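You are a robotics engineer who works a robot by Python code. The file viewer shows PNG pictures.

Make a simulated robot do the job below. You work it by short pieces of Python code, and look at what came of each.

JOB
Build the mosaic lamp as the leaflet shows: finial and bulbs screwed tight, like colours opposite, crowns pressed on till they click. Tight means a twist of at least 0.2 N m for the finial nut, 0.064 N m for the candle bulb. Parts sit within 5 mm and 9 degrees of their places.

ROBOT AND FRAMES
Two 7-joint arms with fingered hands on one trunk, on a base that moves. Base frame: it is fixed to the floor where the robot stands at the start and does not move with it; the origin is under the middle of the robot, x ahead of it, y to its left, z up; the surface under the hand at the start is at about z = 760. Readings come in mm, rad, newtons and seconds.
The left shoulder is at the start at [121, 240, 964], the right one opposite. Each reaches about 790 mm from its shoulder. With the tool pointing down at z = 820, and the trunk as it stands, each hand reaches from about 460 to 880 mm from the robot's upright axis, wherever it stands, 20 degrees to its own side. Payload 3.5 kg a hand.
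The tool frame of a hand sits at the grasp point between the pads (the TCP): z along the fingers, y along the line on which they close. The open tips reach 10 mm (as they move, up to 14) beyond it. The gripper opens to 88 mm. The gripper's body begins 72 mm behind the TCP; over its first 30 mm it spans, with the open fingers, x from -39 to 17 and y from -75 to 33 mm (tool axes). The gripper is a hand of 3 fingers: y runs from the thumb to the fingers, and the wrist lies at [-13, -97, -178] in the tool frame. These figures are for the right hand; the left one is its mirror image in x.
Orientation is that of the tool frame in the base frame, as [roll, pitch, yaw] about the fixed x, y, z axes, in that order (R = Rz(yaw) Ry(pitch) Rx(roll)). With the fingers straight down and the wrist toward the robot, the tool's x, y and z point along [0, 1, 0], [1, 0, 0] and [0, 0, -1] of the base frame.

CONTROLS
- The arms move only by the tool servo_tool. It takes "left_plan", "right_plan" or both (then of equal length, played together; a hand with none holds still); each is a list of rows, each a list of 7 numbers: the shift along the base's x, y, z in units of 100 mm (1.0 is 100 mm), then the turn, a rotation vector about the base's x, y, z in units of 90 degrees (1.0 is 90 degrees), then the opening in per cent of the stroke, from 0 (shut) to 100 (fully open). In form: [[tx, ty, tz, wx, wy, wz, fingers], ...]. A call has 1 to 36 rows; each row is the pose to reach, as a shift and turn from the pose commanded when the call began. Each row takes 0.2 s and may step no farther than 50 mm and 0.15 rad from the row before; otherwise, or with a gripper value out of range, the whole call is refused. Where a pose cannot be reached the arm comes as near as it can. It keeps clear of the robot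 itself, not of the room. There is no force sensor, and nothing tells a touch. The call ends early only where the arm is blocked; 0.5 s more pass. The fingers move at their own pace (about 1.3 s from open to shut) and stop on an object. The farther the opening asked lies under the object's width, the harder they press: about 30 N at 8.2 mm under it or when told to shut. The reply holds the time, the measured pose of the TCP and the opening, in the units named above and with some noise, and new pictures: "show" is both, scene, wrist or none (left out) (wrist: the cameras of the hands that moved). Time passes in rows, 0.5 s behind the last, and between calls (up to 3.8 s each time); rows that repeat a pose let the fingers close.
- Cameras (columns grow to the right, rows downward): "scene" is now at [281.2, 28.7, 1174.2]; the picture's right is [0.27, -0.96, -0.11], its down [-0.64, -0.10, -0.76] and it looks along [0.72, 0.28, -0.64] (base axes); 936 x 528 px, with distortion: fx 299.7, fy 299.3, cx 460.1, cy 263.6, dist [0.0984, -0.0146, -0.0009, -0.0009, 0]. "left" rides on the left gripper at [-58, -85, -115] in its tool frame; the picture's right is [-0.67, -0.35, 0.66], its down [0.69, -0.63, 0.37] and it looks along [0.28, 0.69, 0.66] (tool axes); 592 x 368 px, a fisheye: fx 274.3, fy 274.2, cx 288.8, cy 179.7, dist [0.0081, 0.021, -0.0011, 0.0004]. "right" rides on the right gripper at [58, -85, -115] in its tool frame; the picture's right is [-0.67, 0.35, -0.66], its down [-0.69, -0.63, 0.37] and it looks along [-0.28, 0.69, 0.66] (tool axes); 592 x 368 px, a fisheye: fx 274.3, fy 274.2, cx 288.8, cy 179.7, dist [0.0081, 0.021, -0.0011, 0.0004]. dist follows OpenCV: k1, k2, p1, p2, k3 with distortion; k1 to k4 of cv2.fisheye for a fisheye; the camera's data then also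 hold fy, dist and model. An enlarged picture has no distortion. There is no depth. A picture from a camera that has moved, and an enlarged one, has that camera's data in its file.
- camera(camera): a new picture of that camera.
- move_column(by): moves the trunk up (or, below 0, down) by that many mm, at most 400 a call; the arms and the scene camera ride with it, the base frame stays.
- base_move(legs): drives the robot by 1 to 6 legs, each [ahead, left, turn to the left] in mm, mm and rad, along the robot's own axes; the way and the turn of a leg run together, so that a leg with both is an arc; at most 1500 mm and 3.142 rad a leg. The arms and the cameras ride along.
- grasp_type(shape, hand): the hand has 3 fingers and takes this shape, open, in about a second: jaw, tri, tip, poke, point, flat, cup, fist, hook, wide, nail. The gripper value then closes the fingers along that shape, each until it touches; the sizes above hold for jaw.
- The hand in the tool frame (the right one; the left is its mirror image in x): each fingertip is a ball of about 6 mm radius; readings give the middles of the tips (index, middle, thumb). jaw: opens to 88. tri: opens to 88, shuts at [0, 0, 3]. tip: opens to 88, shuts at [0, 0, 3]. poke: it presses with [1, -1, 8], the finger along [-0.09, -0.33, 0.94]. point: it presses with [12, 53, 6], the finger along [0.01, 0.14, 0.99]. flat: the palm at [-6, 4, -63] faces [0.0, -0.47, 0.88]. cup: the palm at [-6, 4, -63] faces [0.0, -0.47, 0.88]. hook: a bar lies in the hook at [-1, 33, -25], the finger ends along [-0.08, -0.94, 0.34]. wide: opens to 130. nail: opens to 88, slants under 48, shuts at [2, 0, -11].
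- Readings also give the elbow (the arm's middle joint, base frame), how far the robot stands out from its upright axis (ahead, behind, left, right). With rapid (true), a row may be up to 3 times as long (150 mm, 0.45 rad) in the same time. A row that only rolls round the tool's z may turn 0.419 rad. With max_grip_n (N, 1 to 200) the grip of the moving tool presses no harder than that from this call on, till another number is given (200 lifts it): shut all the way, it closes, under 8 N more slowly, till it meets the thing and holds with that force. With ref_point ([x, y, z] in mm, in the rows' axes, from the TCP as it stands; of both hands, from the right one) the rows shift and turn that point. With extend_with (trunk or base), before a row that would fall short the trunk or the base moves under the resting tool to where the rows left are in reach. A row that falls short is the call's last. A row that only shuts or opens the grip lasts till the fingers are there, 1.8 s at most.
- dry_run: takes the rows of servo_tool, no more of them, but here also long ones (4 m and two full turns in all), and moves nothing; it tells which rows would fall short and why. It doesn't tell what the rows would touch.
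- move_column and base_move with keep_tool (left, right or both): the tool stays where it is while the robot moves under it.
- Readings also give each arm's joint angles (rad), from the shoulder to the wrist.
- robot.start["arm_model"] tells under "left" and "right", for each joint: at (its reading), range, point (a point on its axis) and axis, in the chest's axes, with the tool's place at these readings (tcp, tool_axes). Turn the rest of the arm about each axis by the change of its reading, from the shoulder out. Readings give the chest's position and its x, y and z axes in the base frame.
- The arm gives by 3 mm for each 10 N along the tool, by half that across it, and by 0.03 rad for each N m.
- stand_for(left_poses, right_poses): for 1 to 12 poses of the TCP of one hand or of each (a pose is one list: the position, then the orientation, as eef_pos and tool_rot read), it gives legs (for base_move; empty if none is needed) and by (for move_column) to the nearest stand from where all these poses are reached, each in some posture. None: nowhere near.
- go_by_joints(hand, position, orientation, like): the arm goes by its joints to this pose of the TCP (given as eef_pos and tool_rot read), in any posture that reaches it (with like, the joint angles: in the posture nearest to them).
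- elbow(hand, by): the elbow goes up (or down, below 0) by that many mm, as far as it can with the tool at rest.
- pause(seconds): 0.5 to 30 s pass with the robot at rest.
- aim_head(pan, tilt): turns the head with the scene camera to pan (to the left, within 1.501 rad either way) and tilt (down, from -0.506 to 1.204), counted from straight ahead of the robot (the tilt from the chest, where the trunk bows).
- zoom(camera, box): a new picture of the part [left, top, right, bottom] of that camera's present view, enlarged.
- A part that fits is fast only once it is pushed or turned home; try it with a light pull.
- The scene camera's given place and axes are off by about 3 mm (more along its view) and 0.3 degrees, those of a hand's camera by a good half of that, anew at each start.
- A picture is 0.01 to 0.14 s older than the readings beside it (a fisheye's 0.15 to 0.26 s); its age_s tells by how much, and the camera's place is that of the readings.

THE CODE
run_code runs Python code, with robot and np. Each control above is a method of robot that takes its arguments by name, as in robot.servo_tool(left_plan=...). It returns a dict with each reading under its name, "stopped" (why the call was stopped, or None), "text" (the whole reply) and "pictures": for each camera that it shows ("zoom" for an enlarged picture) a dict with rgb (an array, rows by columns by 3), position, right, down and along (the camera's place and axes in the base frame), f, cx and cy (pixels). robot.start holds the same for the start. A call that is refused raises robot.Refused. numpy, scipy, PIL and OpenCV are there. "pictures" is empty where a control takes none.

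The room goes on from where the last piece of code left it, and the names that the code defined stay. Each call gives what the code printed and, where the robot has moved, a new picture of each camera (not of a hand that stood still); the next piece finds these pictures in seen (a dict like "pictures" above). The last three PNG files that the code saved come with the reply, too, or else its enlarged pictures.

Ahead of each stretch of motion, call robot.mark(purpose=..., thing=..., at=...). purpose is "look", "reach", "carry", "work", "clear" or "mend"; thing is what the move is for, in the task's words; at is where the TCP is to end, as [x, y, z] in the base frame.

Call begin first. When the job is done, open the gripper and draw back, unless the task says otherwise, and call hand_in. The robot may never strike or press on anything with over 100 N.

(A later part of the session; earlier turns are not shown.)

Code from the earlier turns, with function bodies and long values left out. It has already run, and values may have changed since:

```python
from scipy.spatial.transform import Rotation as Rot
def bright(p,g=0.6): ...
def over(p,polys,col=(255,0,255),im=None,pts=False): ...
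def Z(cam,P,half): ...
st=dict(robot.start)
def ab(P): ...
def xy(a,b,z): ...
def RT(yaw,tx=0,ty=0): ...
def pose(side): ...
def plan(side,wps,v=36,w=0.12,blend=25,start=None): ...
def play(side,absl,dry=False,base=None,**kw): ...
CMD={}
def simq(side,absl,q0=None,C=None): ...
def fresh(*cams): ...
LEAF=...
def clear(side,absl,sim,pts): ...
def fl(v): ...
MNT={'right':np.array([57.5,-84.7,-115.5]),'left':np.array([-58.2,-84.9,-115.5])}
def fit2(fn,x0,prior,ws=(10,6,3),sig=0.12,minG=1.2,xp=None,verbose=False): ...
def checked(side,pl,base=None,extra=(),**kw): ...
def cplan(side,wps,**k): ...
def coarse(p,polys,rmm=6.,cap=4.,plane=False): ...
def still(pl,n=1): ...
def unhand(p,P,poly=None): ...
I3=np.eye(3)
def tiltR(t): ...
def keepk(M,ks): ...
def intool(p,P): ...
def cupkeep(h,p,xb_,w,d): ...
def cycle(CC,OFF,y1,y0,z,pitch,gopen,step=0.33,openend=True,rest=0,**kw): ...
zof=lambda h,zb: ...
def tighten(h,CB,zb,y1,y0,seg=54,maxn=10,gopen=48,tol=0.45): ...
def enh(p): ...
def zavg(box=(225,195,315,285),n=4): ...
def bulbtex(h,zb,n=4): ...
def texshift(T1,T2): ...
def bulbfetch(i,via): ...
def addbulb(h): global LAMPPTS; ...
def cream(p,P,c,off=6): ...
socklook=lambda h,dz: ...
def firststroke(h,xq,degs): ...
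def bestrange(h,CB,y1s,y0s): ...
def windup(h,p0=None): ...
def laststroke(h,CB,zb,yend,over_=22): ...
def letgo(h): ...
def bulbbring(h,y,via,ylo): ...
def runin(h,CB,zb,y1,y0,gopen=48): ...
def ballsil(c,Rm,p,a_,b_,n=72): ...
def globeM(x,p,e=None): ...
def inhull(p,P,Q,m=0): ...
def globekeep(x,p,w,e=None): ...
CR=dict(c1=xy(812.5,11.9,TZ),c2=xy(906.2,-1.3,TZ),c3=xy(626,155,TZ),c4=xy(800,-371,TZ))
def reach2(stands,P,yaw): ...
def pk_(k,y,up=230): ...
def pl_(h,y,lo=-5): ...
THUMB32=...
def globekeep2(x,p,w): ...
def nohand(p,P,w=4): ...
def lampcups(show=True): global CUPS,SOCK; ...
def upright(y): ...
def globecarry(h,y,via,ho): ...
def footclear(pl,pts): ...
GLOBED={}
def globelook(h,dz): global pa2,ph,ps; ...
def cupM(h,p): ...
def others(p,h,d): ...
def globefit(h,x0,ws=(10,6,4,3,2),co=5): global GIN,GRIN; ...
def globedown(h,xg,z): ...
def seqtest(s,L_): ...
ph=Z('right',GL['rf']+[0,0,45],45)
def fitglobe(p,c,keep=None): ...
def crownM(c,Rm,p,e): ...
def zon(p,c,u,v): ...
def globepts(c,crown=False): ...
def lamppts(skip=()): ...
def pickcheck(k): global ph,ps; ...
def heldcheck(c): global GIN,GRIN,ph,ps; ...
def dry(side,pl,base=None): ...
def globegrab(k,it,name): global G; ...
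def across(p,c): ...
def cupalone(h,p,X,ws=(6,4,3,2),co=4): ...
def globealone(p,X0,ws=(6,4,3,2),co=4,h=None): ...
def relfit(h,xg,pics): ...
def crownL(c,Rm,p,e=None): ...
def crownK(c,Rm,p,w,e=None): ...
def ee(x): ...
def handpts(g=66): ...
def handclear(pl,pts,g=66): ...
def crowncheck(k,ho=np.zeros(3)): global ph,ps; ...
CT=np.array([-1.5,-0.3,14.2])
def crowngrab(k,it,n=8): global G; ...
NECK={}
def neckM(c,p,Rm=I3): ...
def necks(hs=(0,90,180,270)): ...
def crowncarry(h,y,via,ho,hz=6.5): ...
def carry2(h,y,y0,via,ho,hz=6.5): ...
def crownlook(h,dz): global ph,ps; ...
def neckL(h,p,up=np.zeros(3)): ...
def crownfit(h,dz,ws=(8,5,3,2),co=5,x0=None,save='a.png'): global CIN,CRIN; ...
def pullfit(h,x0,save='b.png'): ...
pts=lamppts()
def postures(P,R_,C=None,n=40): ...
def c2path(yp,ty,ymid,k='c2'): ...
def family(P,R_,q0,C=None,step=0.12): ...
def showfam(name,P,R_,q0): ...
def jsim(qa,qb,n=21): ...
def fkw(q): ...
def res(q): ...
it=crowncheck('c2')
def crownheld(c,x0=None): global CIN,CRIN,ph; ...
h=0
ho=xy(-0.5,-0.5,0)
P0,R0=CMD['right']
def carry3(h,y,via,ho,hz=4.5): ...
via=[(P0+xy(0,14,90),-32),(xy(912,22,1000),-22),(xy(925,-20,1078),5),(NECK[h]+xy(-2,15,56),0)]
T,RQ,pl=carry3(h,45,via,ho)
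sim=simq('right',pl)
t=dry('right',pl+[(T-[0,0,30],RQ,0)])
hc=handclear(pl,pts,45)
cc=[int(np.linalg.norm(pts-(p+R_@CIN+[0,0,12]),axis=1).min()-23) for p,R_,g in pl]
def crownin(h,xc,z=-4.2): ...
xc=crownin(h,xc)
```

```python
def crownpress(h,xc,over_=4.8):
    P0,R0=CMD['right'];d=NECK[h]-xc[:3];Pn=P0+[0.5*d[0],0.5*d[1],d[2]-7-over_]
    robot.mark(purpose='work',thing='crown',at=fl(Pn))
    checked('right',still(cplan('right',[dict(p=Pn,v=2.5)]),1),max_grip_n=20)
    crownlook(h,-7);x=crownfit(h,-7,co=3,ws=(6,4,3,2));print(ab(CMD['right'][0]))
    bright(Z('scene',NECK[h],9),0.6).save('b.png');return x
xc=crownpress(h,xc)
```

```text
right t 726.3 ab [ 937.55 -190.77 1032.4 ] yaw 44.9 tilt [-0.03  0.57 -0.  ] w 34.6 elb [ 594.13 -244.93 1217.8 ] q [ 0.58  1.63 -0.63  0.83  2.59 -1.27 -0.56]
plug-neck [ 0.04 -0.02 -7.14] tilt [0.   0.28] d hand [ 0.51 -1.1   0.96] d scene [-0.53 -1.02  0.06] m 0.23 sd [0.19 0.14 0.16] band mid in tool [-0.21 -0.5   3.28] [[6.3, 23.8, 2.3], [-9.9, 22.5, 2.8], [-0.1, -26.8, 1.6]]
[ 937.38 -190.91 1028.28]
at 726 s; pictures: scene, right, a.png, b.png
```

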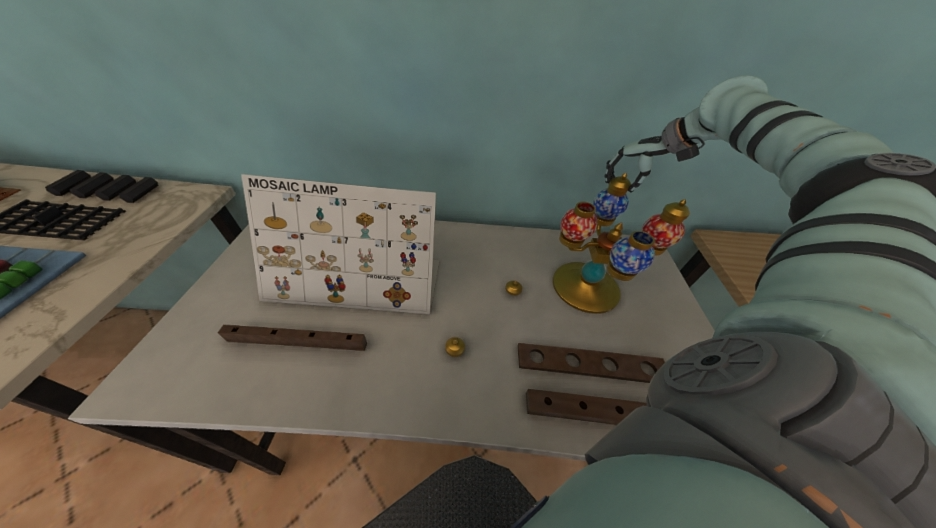

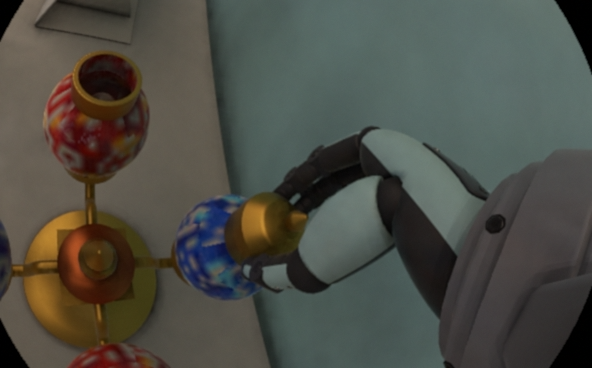

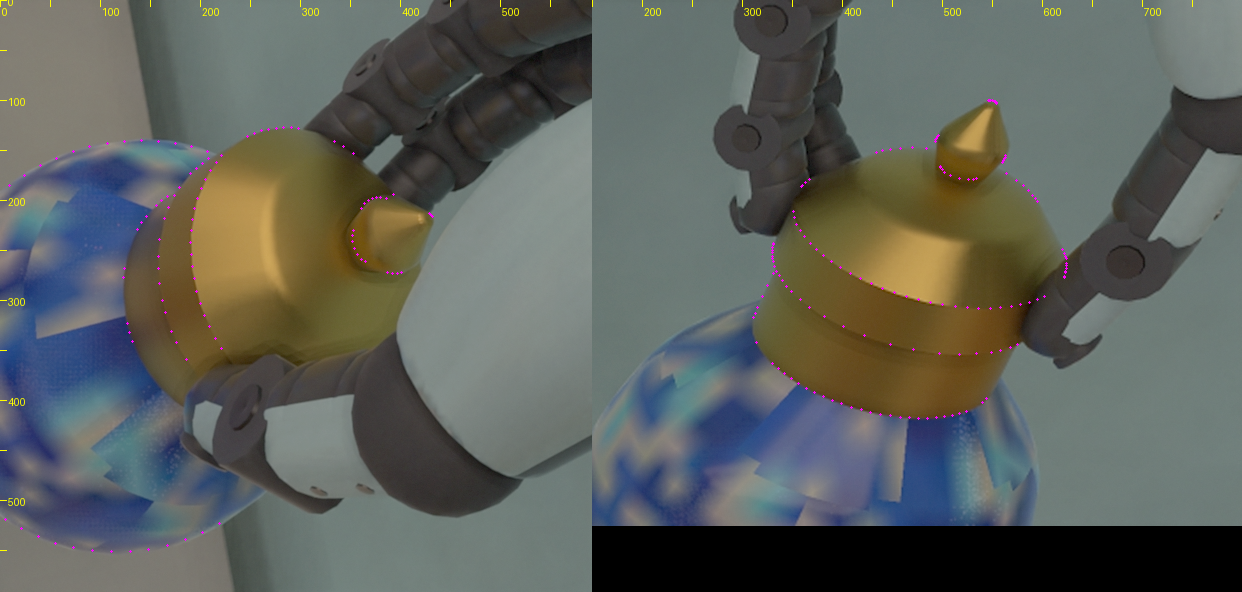

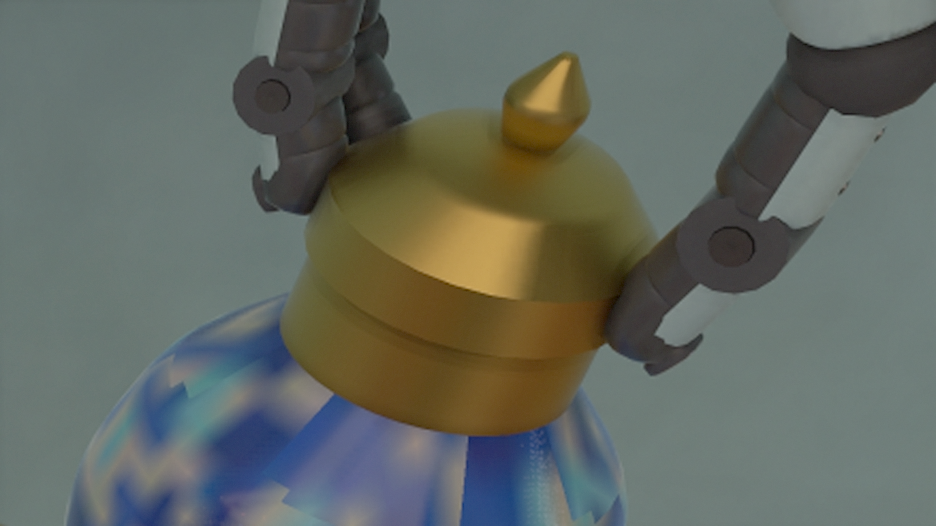

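```python
def crownpull(h,up=8.6):
    P0,R0=CMD['right'];Pn=P0+[0,0,up]
    play('right',still(cplan('right',[dict(p=Pn,v=3)]),1),base=CMD['right'])
    crownlook(h,-4);pullfit(h,NECK[h]+[0,0,-4.5]);bright(Z('scene',NECK[h]-[0,0,40],30),0.6).save('a.png')
crownpull(h)
```

```text
right t 728.2 ab [ 937.72 -190.91 1036.6 ] yaw 44.9 tilt [0.09 0.69 0.  ] w 35.5 elb [ 590.8  -245.07 1225.6 ] q [ 0.58  1.64 -0.63  0.84  2.59 -1.27 -0.54]
crown rise 3.8 globe rise 3.1
at 728 s; pictures: scene, right, b.png, a.png
```

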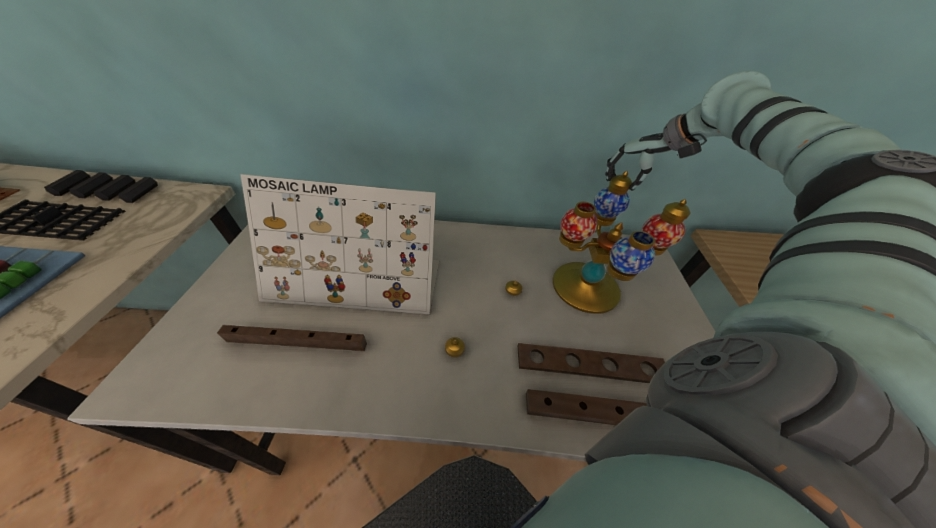

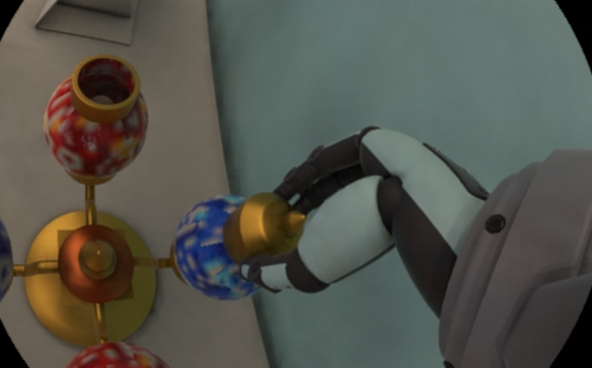

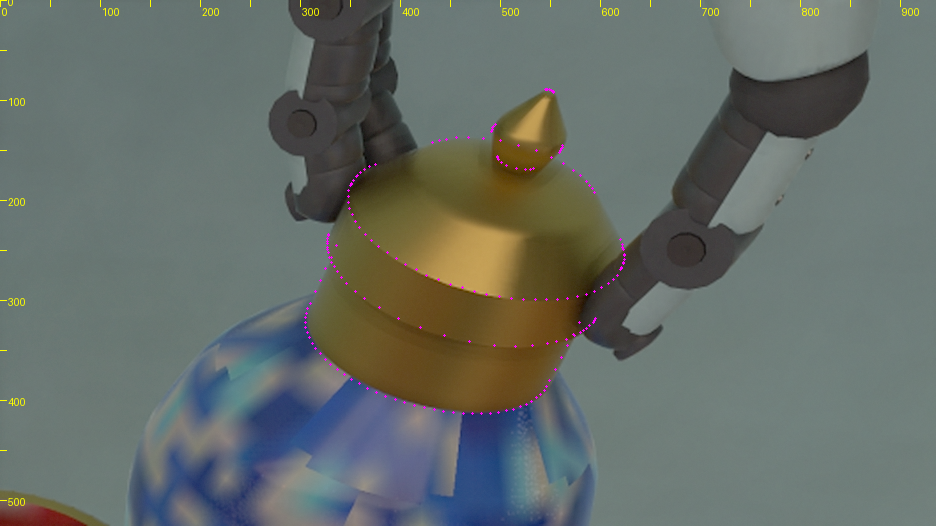

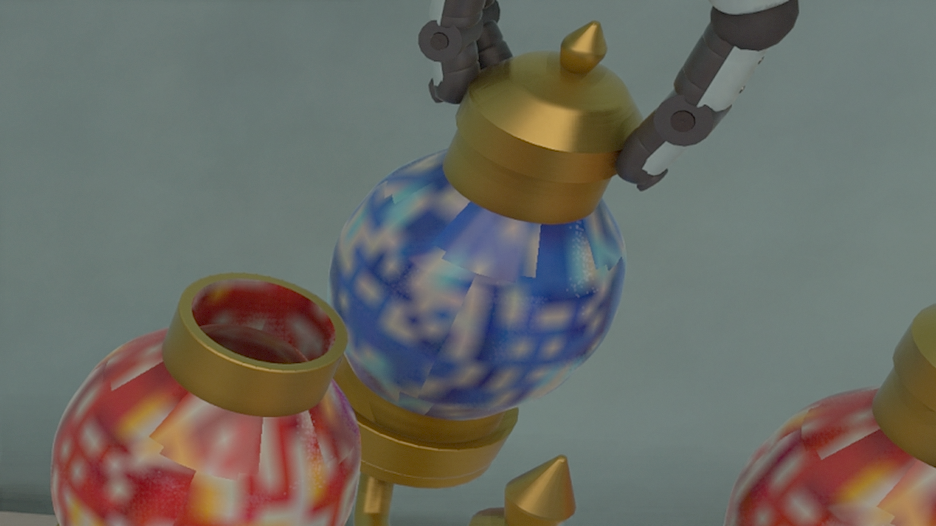

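```python
GLOBED[0]=2;pts=lamppts()
P1,R0=CMD['right'];P0=P1-[0,0,5.6]
yp=5;Rg=RT(yp);G=CR['c1']+xy(-0.5,-0.8,0)-Rg@CT
rel=[(P0,R0,66)]
pl=rel+plan('right',[dict(p=P0+[0,0,58],v=20),dict(p=xy(860,-10,1092),R=RT(18)),dict(p=G+xy(0,22,215),R=Rg),dict(p=G+xy(0,6,95),v=30),dict(p=G+[0,0,60],v=25),dict(p=G+[0,0,28],v=20)],start=rel[0],v=36)
sim=simq('right',pl);t=dry('right',pl+[(G,Rg,0),(G+xy(0,10,300),Rg,0),(NECK[90]+[0,0,60],RT(50),0),(NECK[90],RT(50),0)]);hc=handclear(pl,pts)
print(t,sim[-1][0],clear('right',pl[4:],sim[4:],pts),hc)
assert t.startswith('every') and min(hc[3:])>25
robot.mark(purpose='work',thing='crown',at=fl(P0))
play('right',cplan('right',[dict(p=P0,v=3)]),base=CMD['right'])
robot.mark(purpose='clear',thing='crown',at=fl(P0+[0,0,58]))
play('right',pl[:5],base=CMD['right'])
robot.mark(purpose='reach',thing='crown',at=fl(G))
checked('right',still(pl[5:],2))
it=crowncheck('c1')
```

```text
every row is in reach [ 0.44  1.3  -0.87  1.74  0.77 -1.08  1.77] [123.  57.  45. 141.] [18, 18, 25, 40, 47, 52, 69, 66, 66, 72, 79, 86, 83, 82, 70, 56, 48, 44, 46, 48, 50, 52]
right t 729.2 ab [ 936.16 -190.13 1032.7 ] yaw 44.9 tilt [-0.03  0.57 -0.  ] w 35.4 elb [ 590.03 -249.2  1223.7 ] q [ 0.57  1.64 -0.62  0.84  2.6  -1.26 -0.55]
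right t 731.7 ab [ 933.53 -179.95 1085.5 ] yaw 43.8 tilt [0.21 0.52 0.  ] w 59.9 elb [ 587.68 -252.65 1256.1 ] q [ 0.64  1.71 -0.61  0.91  2.57 -1.33 -0.41]
right t 736.5 ab [813.15  12.65 804.  ] yaw 5.2 tilt [ 0.03 -0.11 -0.  ] w 59.9 elb [ 585.32 -232.16 1109.7 ] q [ 0.37  1.29 -0.78  1.76  0.78 -1.1   1.73]
crown-model [ 1.48 -1.28 -1.  ] in tool [-2.86  0.25 43.37] m 0.25682534944869473 [0.26 0.09 0.41]
at 737 s; pictures: scene, right, a.png
```

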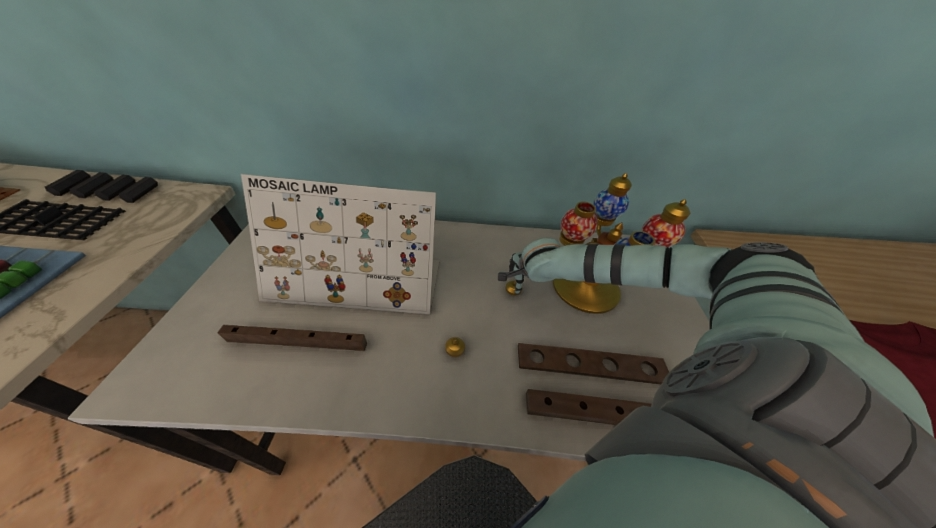

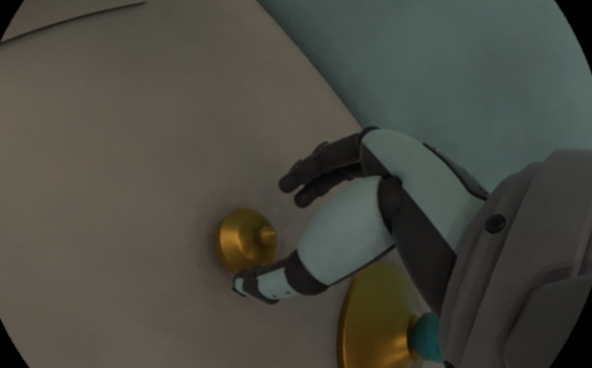

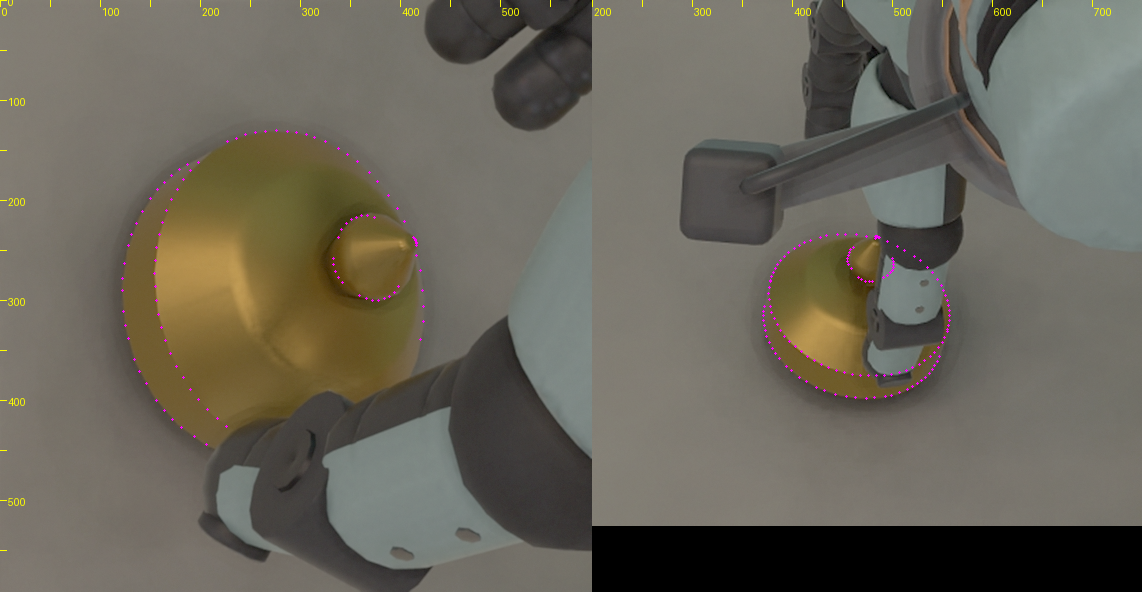

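```python
pl=cplan('right',[dict(p=G)]);c_=clear('right',pl,simq('right',pl),pts);print(c_);assert c_.min()>30
xh=crowngrab('c1',it+[0.2,0,-0.2])
```

```text
[118.  52.  55. 154.]
[813.03  12.18 774.73]
right t 739.2 ab [810.99  12.65 773.5 ] yaw 5.2 tilt [ 0.03 -0.17 -0.  ] w 39.0 elb [ 583.88 -220.01 1095.8 ] q [ 0.37  1.22 -0.82  1.67  0.69 -1.03  1.73]
right t 740.5 ab [813.25  13.96 798.5 ] yaw 5.2 tilt [-0.09 -0.17  0.  ] w 38.6 elb [ 583.51 -231.12 1107.8 ] q [ 0.38  1.27 -0.8   1.74  0.75 -1.08  1.73]
tilt [ 0.68 -0.22] m 0.37 CIN [-1.34  0.33 14.02] band mid in tool [-1.49  0.26  2.22] [[5.2, 23.9, 3.6], [-9.0, 23.7, 3.6], [0.0, -27.9, 2.1]]
at 741 s; pictures: scene, right, a.png
```

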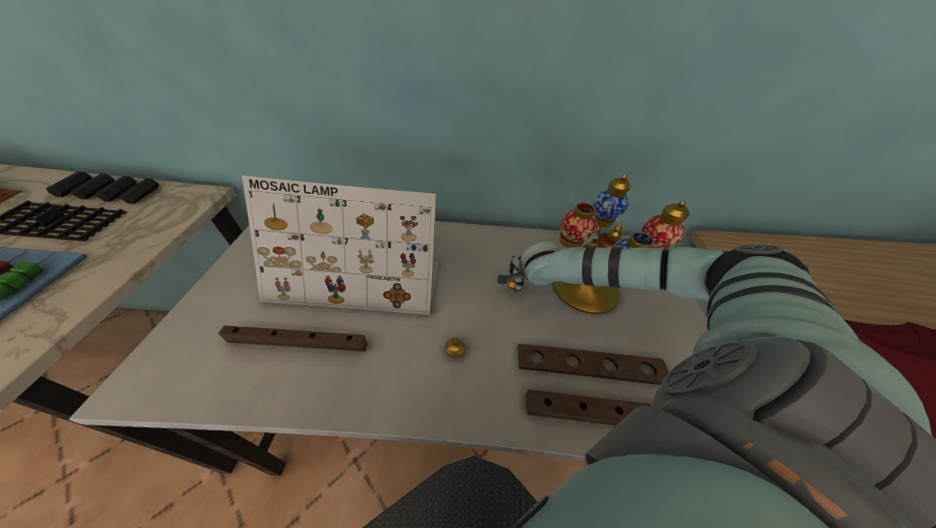

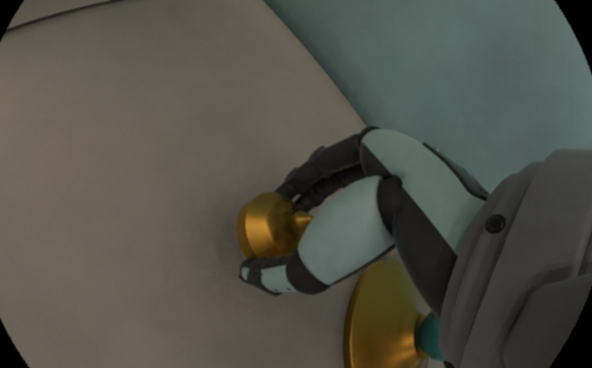

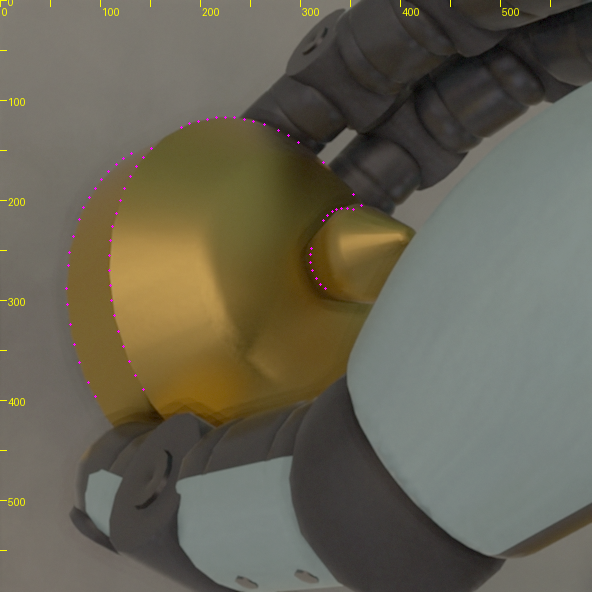

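```python
h=90;ho=xy(-1,0.3,1.0);P0,R0=CMD['right']
necks((90,))
via=[(P0+xy(-4,12,100),5),(xy(812,22,1000),14),(xy(822,-5,1070),35),(NECK[h]+xy(-5,15,52),0)]
T,RQ,pl=carry3(h,58,via,ho);sim=simq('right',pl)
t=dry('right',pl+[(T-[0,0,30],RQ,0)]);hc=handclear(pl,pts,45);cc=[int(np.linalg.norm(pts-(p+R_@CIN+[0,0,12]),axis=1).min()-23) for p,R_,g in pl]
print(t,sim[-1][0],clear('right',pl,sim,pts),hc,cc)
assert t.startswith('every') and min(hc[:-5])>25
robot.mark(purpose='carry',thing='crown',at=fl(T-[0,0,12]))
checked('right',still(pl,2))
crownlook(h,4.5);xc=crownfit(h,4.5)
```

```text
90 [ 849.48  -99.8  1023.09] [-1.66 -1.17  0.  ] 0.5328176763802536
every row is in reach [ 0.53  1.97 -0.86  1.53  2.74 -0.85 -0.68] [125.  58.  48. 113.] [50, 50, 46, 49, 54, 69, 76, 80, 80, 72, 58, 49, 47, 40, 29, 23, 21] [125, 108, 91, 80, 76, 67, 65, 64, 66, 60, 45, 30, 24, 18, 9, 3, 2]
right t 744.6 ab [ 846.22  -98.42 1042.1 ] yaw 57.9 tilt [ 0.38 -0.8  -0.01] w 36.9 elb [ 539.22 -267.72 1312.  ] q [ 0.55  1.99 -0.89  1.54  2.76 -0.84 -0.7 ]
plug-neck [-1.83 -0.79  4.51] tilt [-0.11  0.9 ] d hand [-0.16 -0.71 -1.69] d scene [ 0.24 -0.19 -0.25] m 0.32 sd [0.19 0.16 0.15] band mid in tool [-1.08 -0.46  0.99] [[5.2, 23.9, 3.6], [-8.1, 24.3, 3.6], [0.4, -27.8, 2.7]]
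at 745 s; pictures: scene, right, a.png
```

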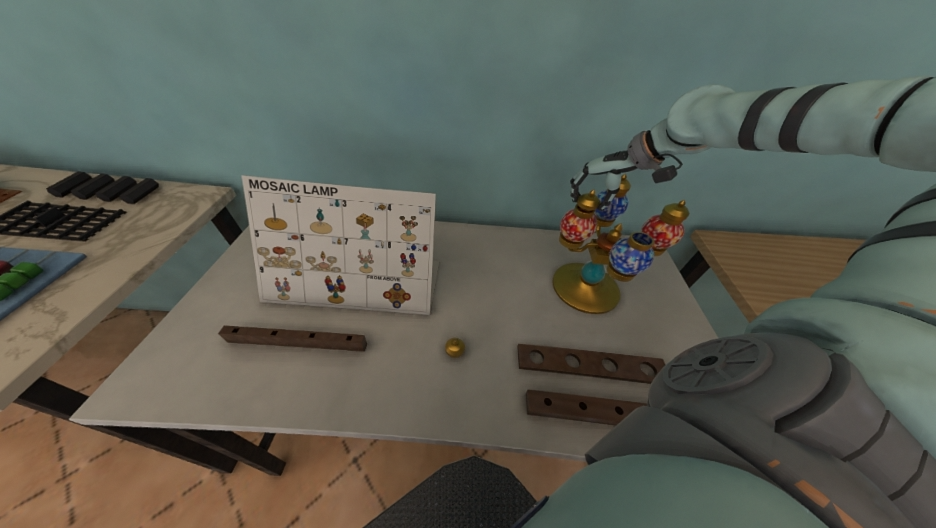

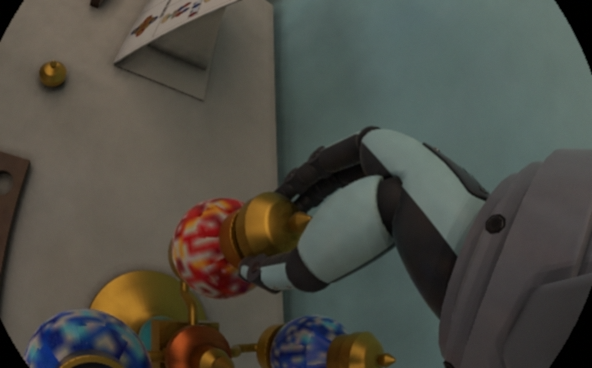

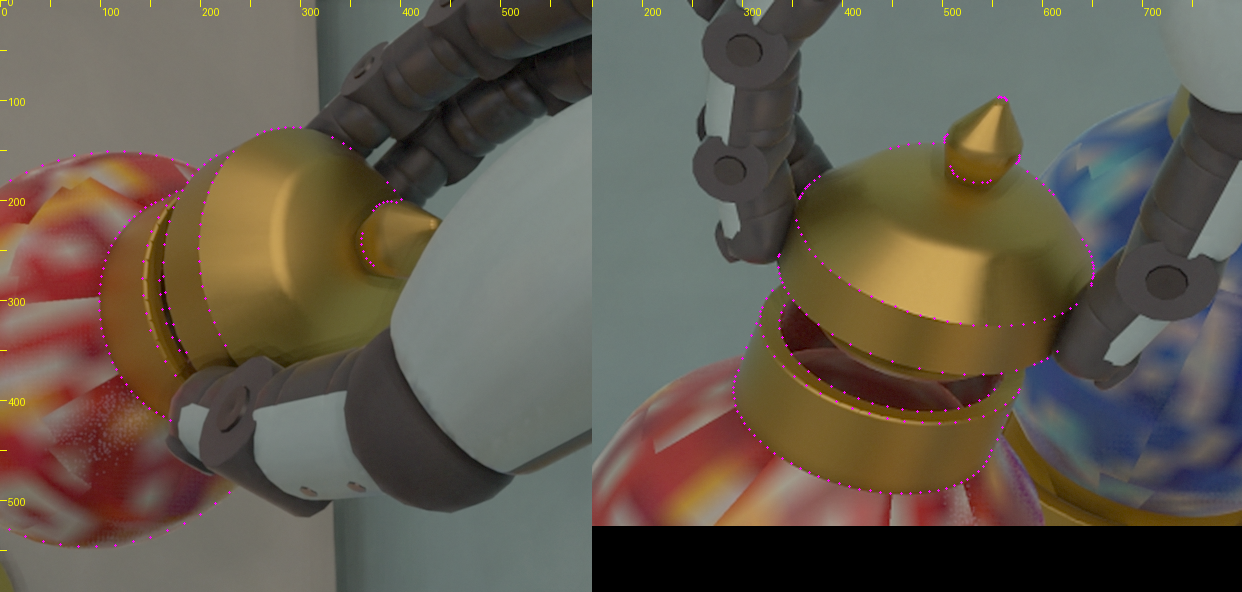

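```python
x_=xc.copy();x_[:2]=NECK[h][:2]+0.8*(xc[:2]-NECK[h][:2])
xc=crownin(h,x_)
```

```text
right t 746.0 ab [ 847.62  -98.13 1032.8 ] yaw 57.9 tilt [ 0.38 -0.8  -0.01] w 36.9 elb [ 544.26 -269.02 1309.4 ] q [ 0.54  1.97 -0.89  1.54  2.75 -0.82 -0.71]
plug-neck [-0.18 -0.11 -4.57] tilt [0.35 0.9 ] d hand [ 1.44 -0.64 -0.29] d scene [ 0.03  0.02 -0.13] m 0.31 sd [0.22 0.19 0.18] band mid in tool [-1.54  0.36  2.17] [[5.2, 23.9, 3.6], [-8.1, 24.3, 3.6], [0.4, -27.8, 2.7]]
[ 848.52  -98.28 1033.88]
at 746 s; pictures: scene, right, a.png
```

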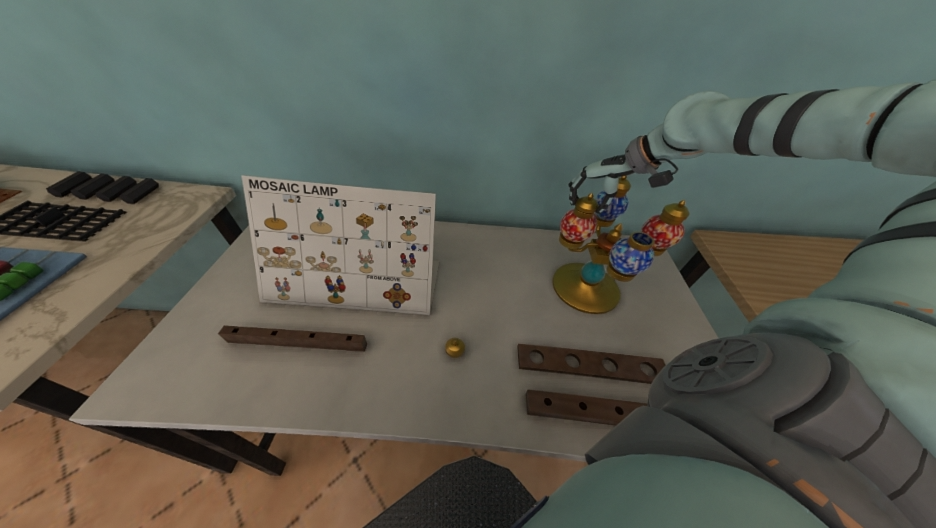

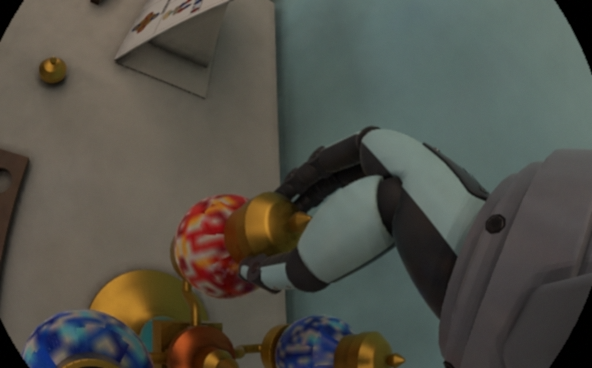

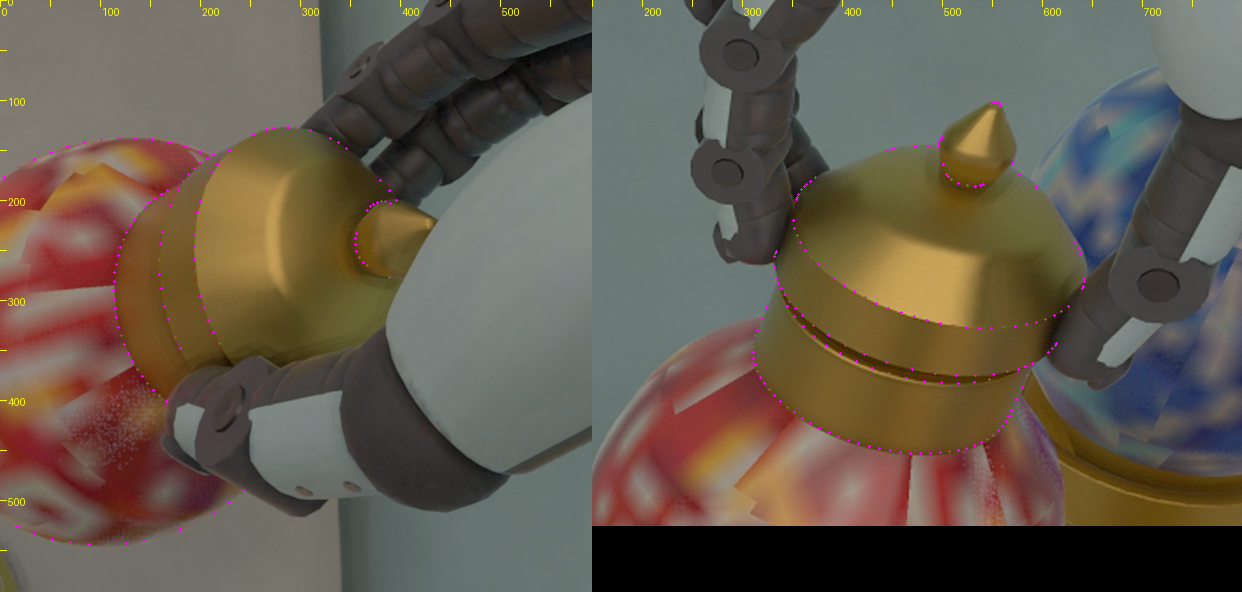

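```python
xc=crownpress(h,xc,5.2)
```

```text
right t 747.3 ab [ 848.8   -97.49 1028.5 ] yaw 57.9 tilt [ 0.26 -0.92 -0.  ] w 34.7 elb [ 548.13 -264.79 1305.2 ] q [ 0.54  1.96 -0.89  1.53  2.74 -0.81 -0.72]
plug-neck [-0.02  0.12 -6.87] tilt [-0.24 -0.05] d hand [-0.47 -0.3   0.35] d scene [-0.   -0.55  0.37] m 0.25 sd [0.21 0.18 0.19] band mid in tool [-1.44 -0.69  1.1 ] [[5.1, 23.1, 2.4], [-8.7, 22.5, 3.2], [0.4, -27.2, 3.8]]
[ 848.61  -98.22 1026.25]
at 747 s; pictures: scene, right, a.png, b.png
```

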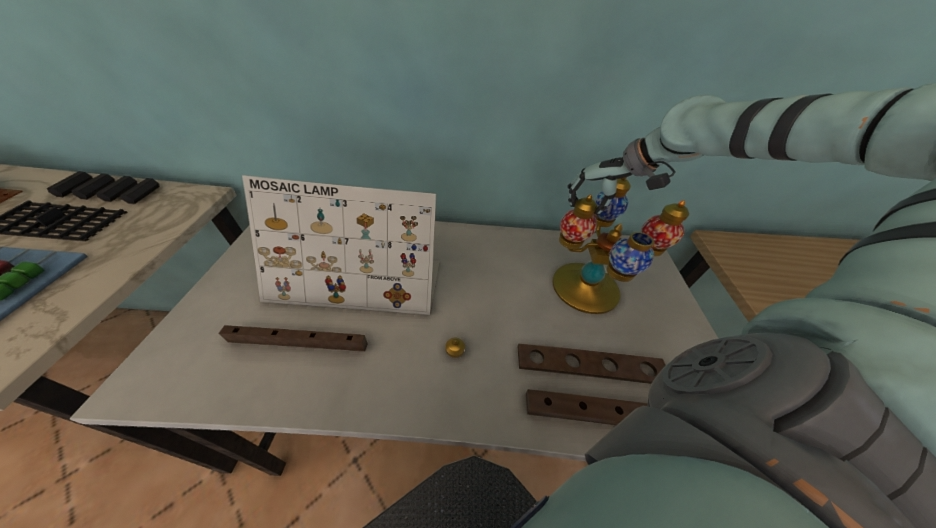

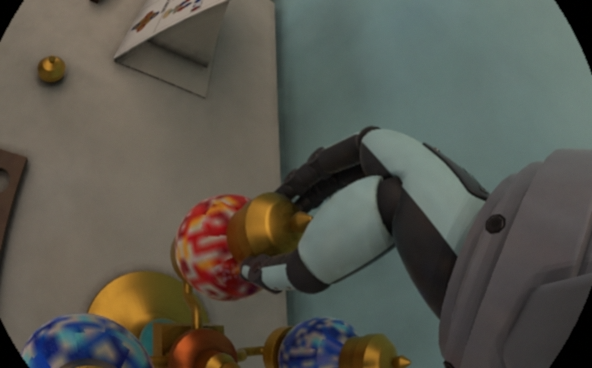

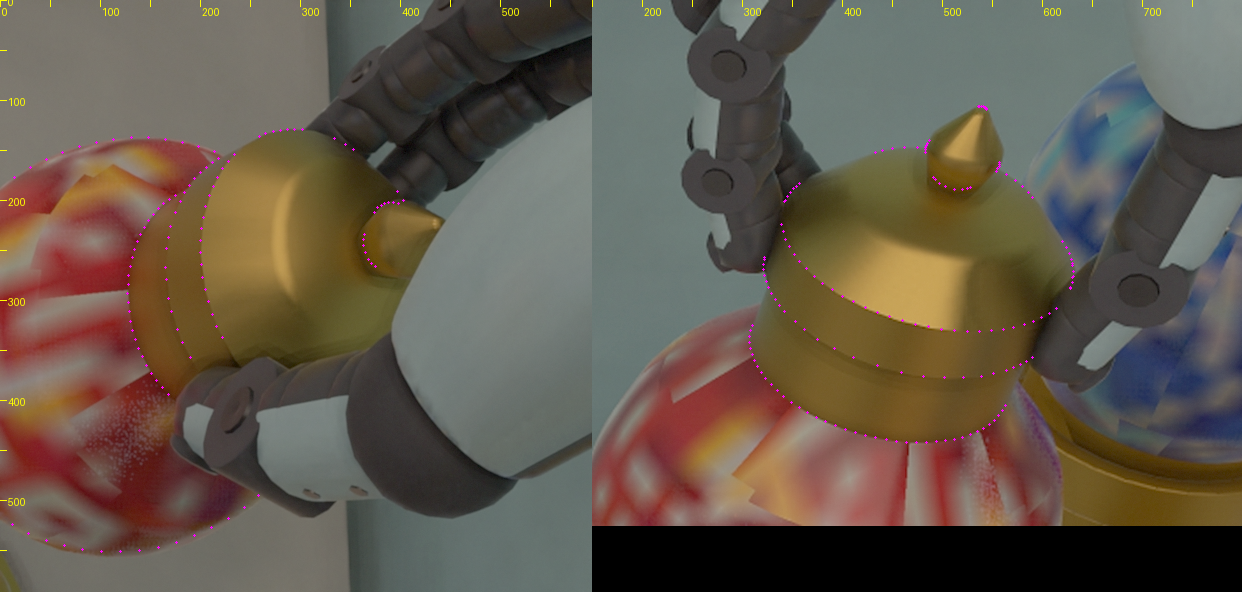

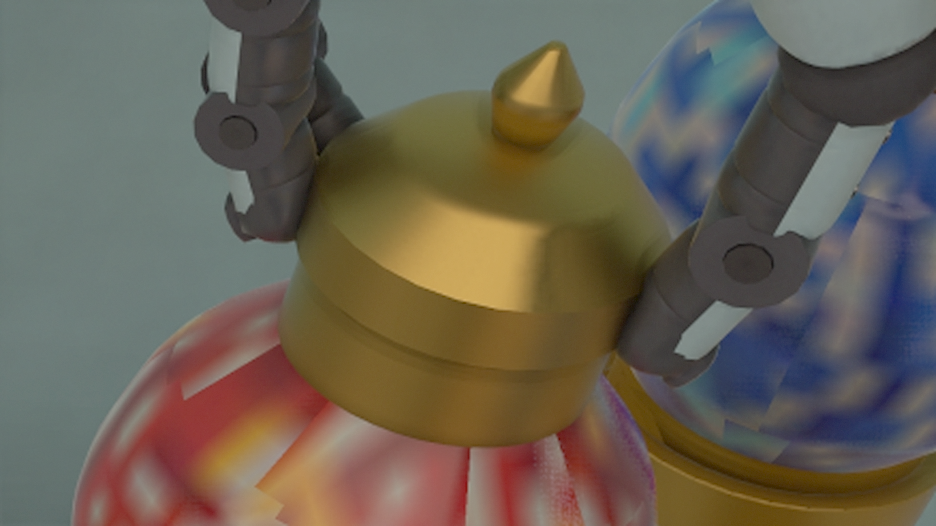

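```python
crownpull(h,8.2)
```

```text
right t 749.4 ab [ 847.92  -98.2  1034.4 ] yaw 57.9 tilt [ 0.38 -0.69 -0.  ] w 34.6 elb [ 543.81 -267.88 1307.8 ] q [ 0.54  1.97 -0.89  1.54  2.75 -0.83 -0.71]
crown rise 4.7 globe rise 4.3
at 749 s; pictures: scene, right, b.png, a.png
```

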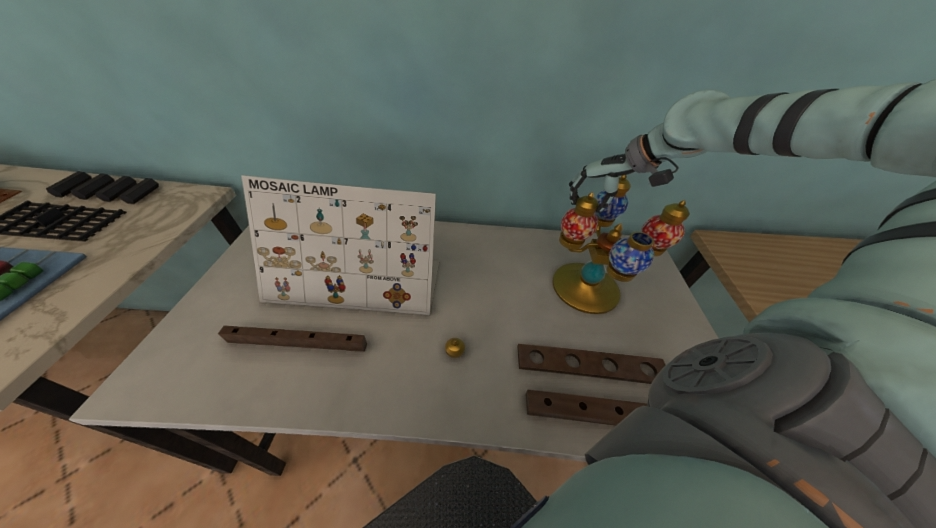

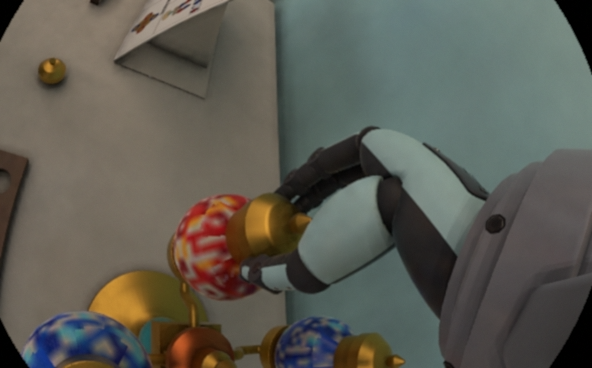

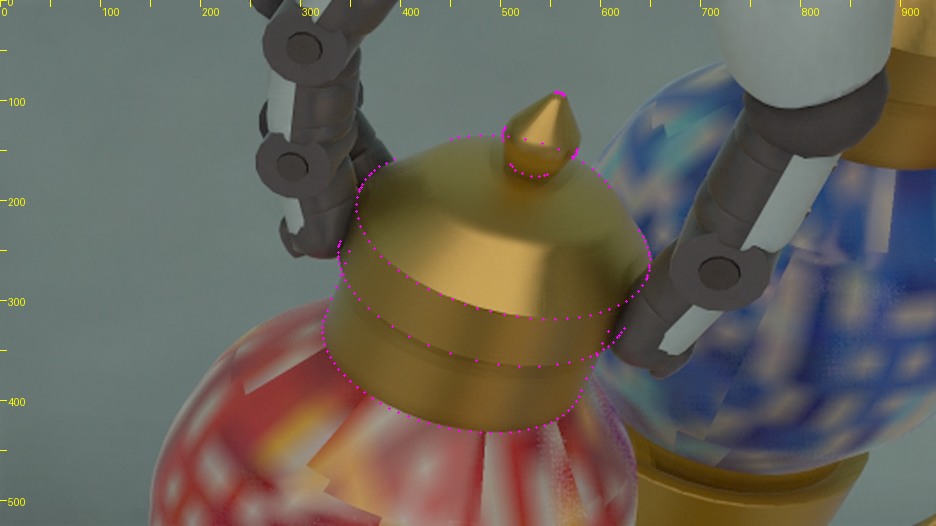

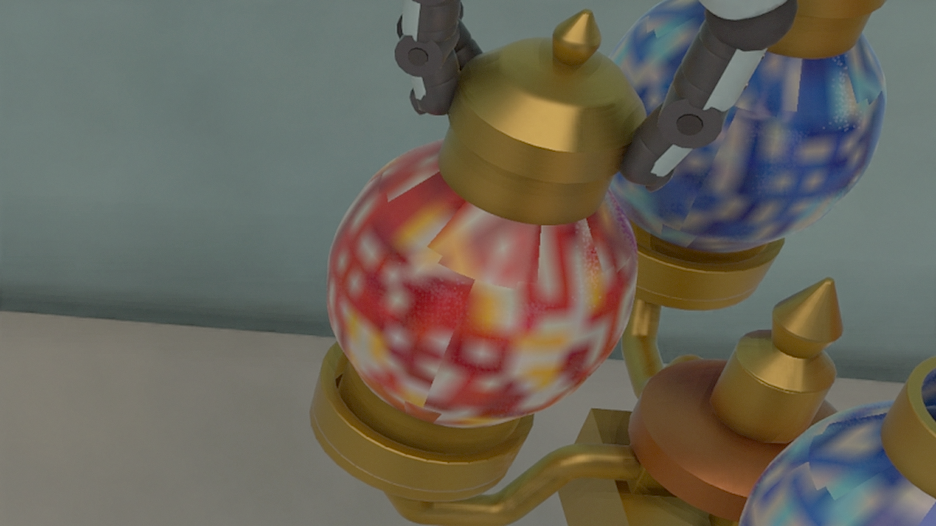

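```python
GLOBED[90]=2;pts=lamppts()
P1,R0=CMD['right'];P0=P1-[0,0,6.0];rel=[(P0,R0,66)]
def c3path(yp):
    Rg=RT(yp);G=CR['c3']+xy(-0.5,-0.3,0)-Rg@CT
    pl=rel+plan('right',[dict(p=P0+[0,0,58],v=20),dict(p=xy(770,-5,1075),R=RT(58+0.6*(yp-58))),dict(p=G+xy(22,-26,150),R=Rg),dict(p=G+xy(0,0,75),v=30),dict(p=G+[0,0,28],v=22)],start=rel[0],v=36)
    return G,Rg,pl
for yp in(10,20,30,40,50,60,75):
    G,Rg,pl=c3path(yp);sim=simq('right',pl)
    t=dry('right',pl+[(G,Rg,0),(G+xy(10,-20,120),Rg,0),(xy(690,-60,1070),RT((yp+55)/2),0),(NECK[180]+[0,0,55],RT(55),0),(NECK[180],RT(55),0)]);hc=handclear(pl,pts)
    print(yp,len(pl),t[:150],sim[-1][0].round(1),clear('right',pl[4:],sim[4:],pts),clear('right',pl,sim,LEAF),min(hc[3:]),min(handclear(pl,LEAF)))
```

```text
10 22 right hand would fall short: row 25 (row 25: joint 4 at its end (1 is at the shoulder); short by 170.0 mm and 0.244 rad; another posture of the arm re [-1.1  2.5  0.5  2.3  0.7 -0.8  2.6] [288. 176.  75. 152.] [468. 281. 139. 206.] 39 73
20 21 every row is in reach [-1.   2.5  0.4  2.4  0.7 -0.9  2.5] [306. 176.  75. 152.] [483. 286. 139. 214.] 40 72
30 21 every row is in reach [-1.   2.4  0.4  2.4  0.4 -0.8  2.5] [294. 176.  74. 152.] [494. 286. 138. 220.] 40 73
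40 21 every row is in reach [-1.   2.4  0.4  2.4  0.2 -0.7  2.5] [285. 176.  74. 152.] [504. 284. 136. 225.] 40 74
50 21 every row is in reach [ 0.2  1.  -0.7  2.1  0.7 -1.2  1.2] [118. 121.  74. 152.] [452. 223. 134. 228.] 40 72
60 21 every row is in reach [ 0.3  1.  -0.8  2.1  0.7 -1.   1. ] [116. 117.  74. 152.] [454. 217. 131. 230.] 40 72
75 21 every row is in reach [ 0.4  1.1 -0.9  2.1  0.9 -0.8  0.6] [110. 105.  74. 152.] [452. 204. 125. 230.] 40 75
at 749 s; pictures: scene
```

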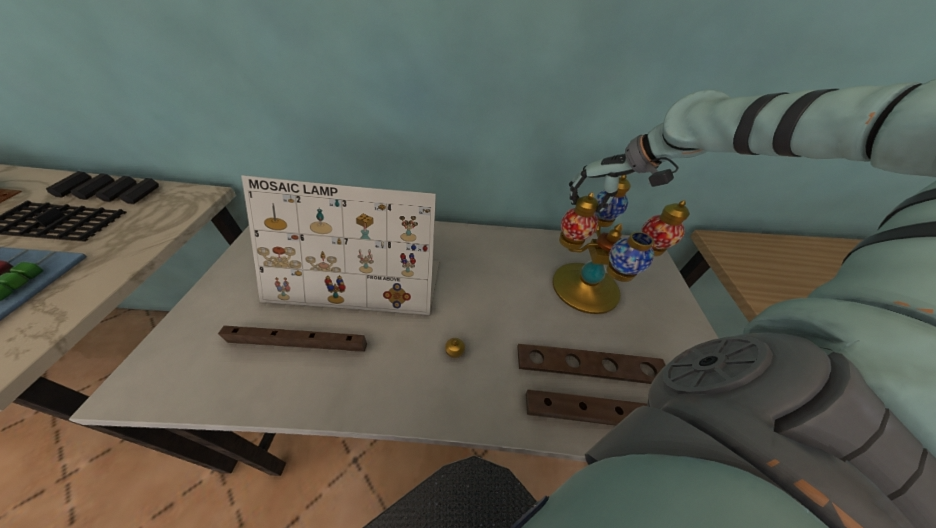

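```python
G,Rg,pl=c3path(60)
robot.mark(purpose='work',thing='crown',at=fl(P0))
play('right',cplan('right',[dict(p=P0,v=3)]),base=CMD['right'])
robot.mark(purpose='clear',thing='crown',at=fl(P0+[0,0,58]))
play('right',pl[:5],base=CMD['right'])
robot.mark(purpose='reach',thing='crown',at=fl(G))
checked('right',still(pl[5:],2),extra=[(G,Rg,66)])
it=crowncheck('c3')
```

```text
right t 750.7 ab [ 848.48  -98.44 1031.  ] yaw 57.9 tilt [ 0.38 -0.69 -0.  ] w 34.9 elb [ 545.14 -265.73 1302.2 ] q [ 0.54  1.96 -0.89  1.54  2.74 -0.82 -0.71]
right t 753.7 ab [ 841.12  -90.43 1082.9 ] yaw 57.9 tilt [ 0.38 -0.69 -0.  ] w 59.4 elb [ 532.23 -267.31 1327.9 ] q [ 0.57  2.05 -0.83  1.57  2.76 -0.92 -0.6 ]
right t 757.9 ab [622.71 158.7  803.9 ] yaw 59.7 tilt [ 0.21 -0.11 -0.  ] w 59.4 elb [ 558.49 -213.09 1045.4 ] q [ 0.28  1.05 -0.77  2.12  0.73 -1.04  0.97]
crown-model [ 0.25 -0.92 -0.55] in tool [-2.33  0.42 42.97] m 0.2625785151957393 [0.2  0.2  0.43]
at 758 s; pictures: scene, right, a.png
```

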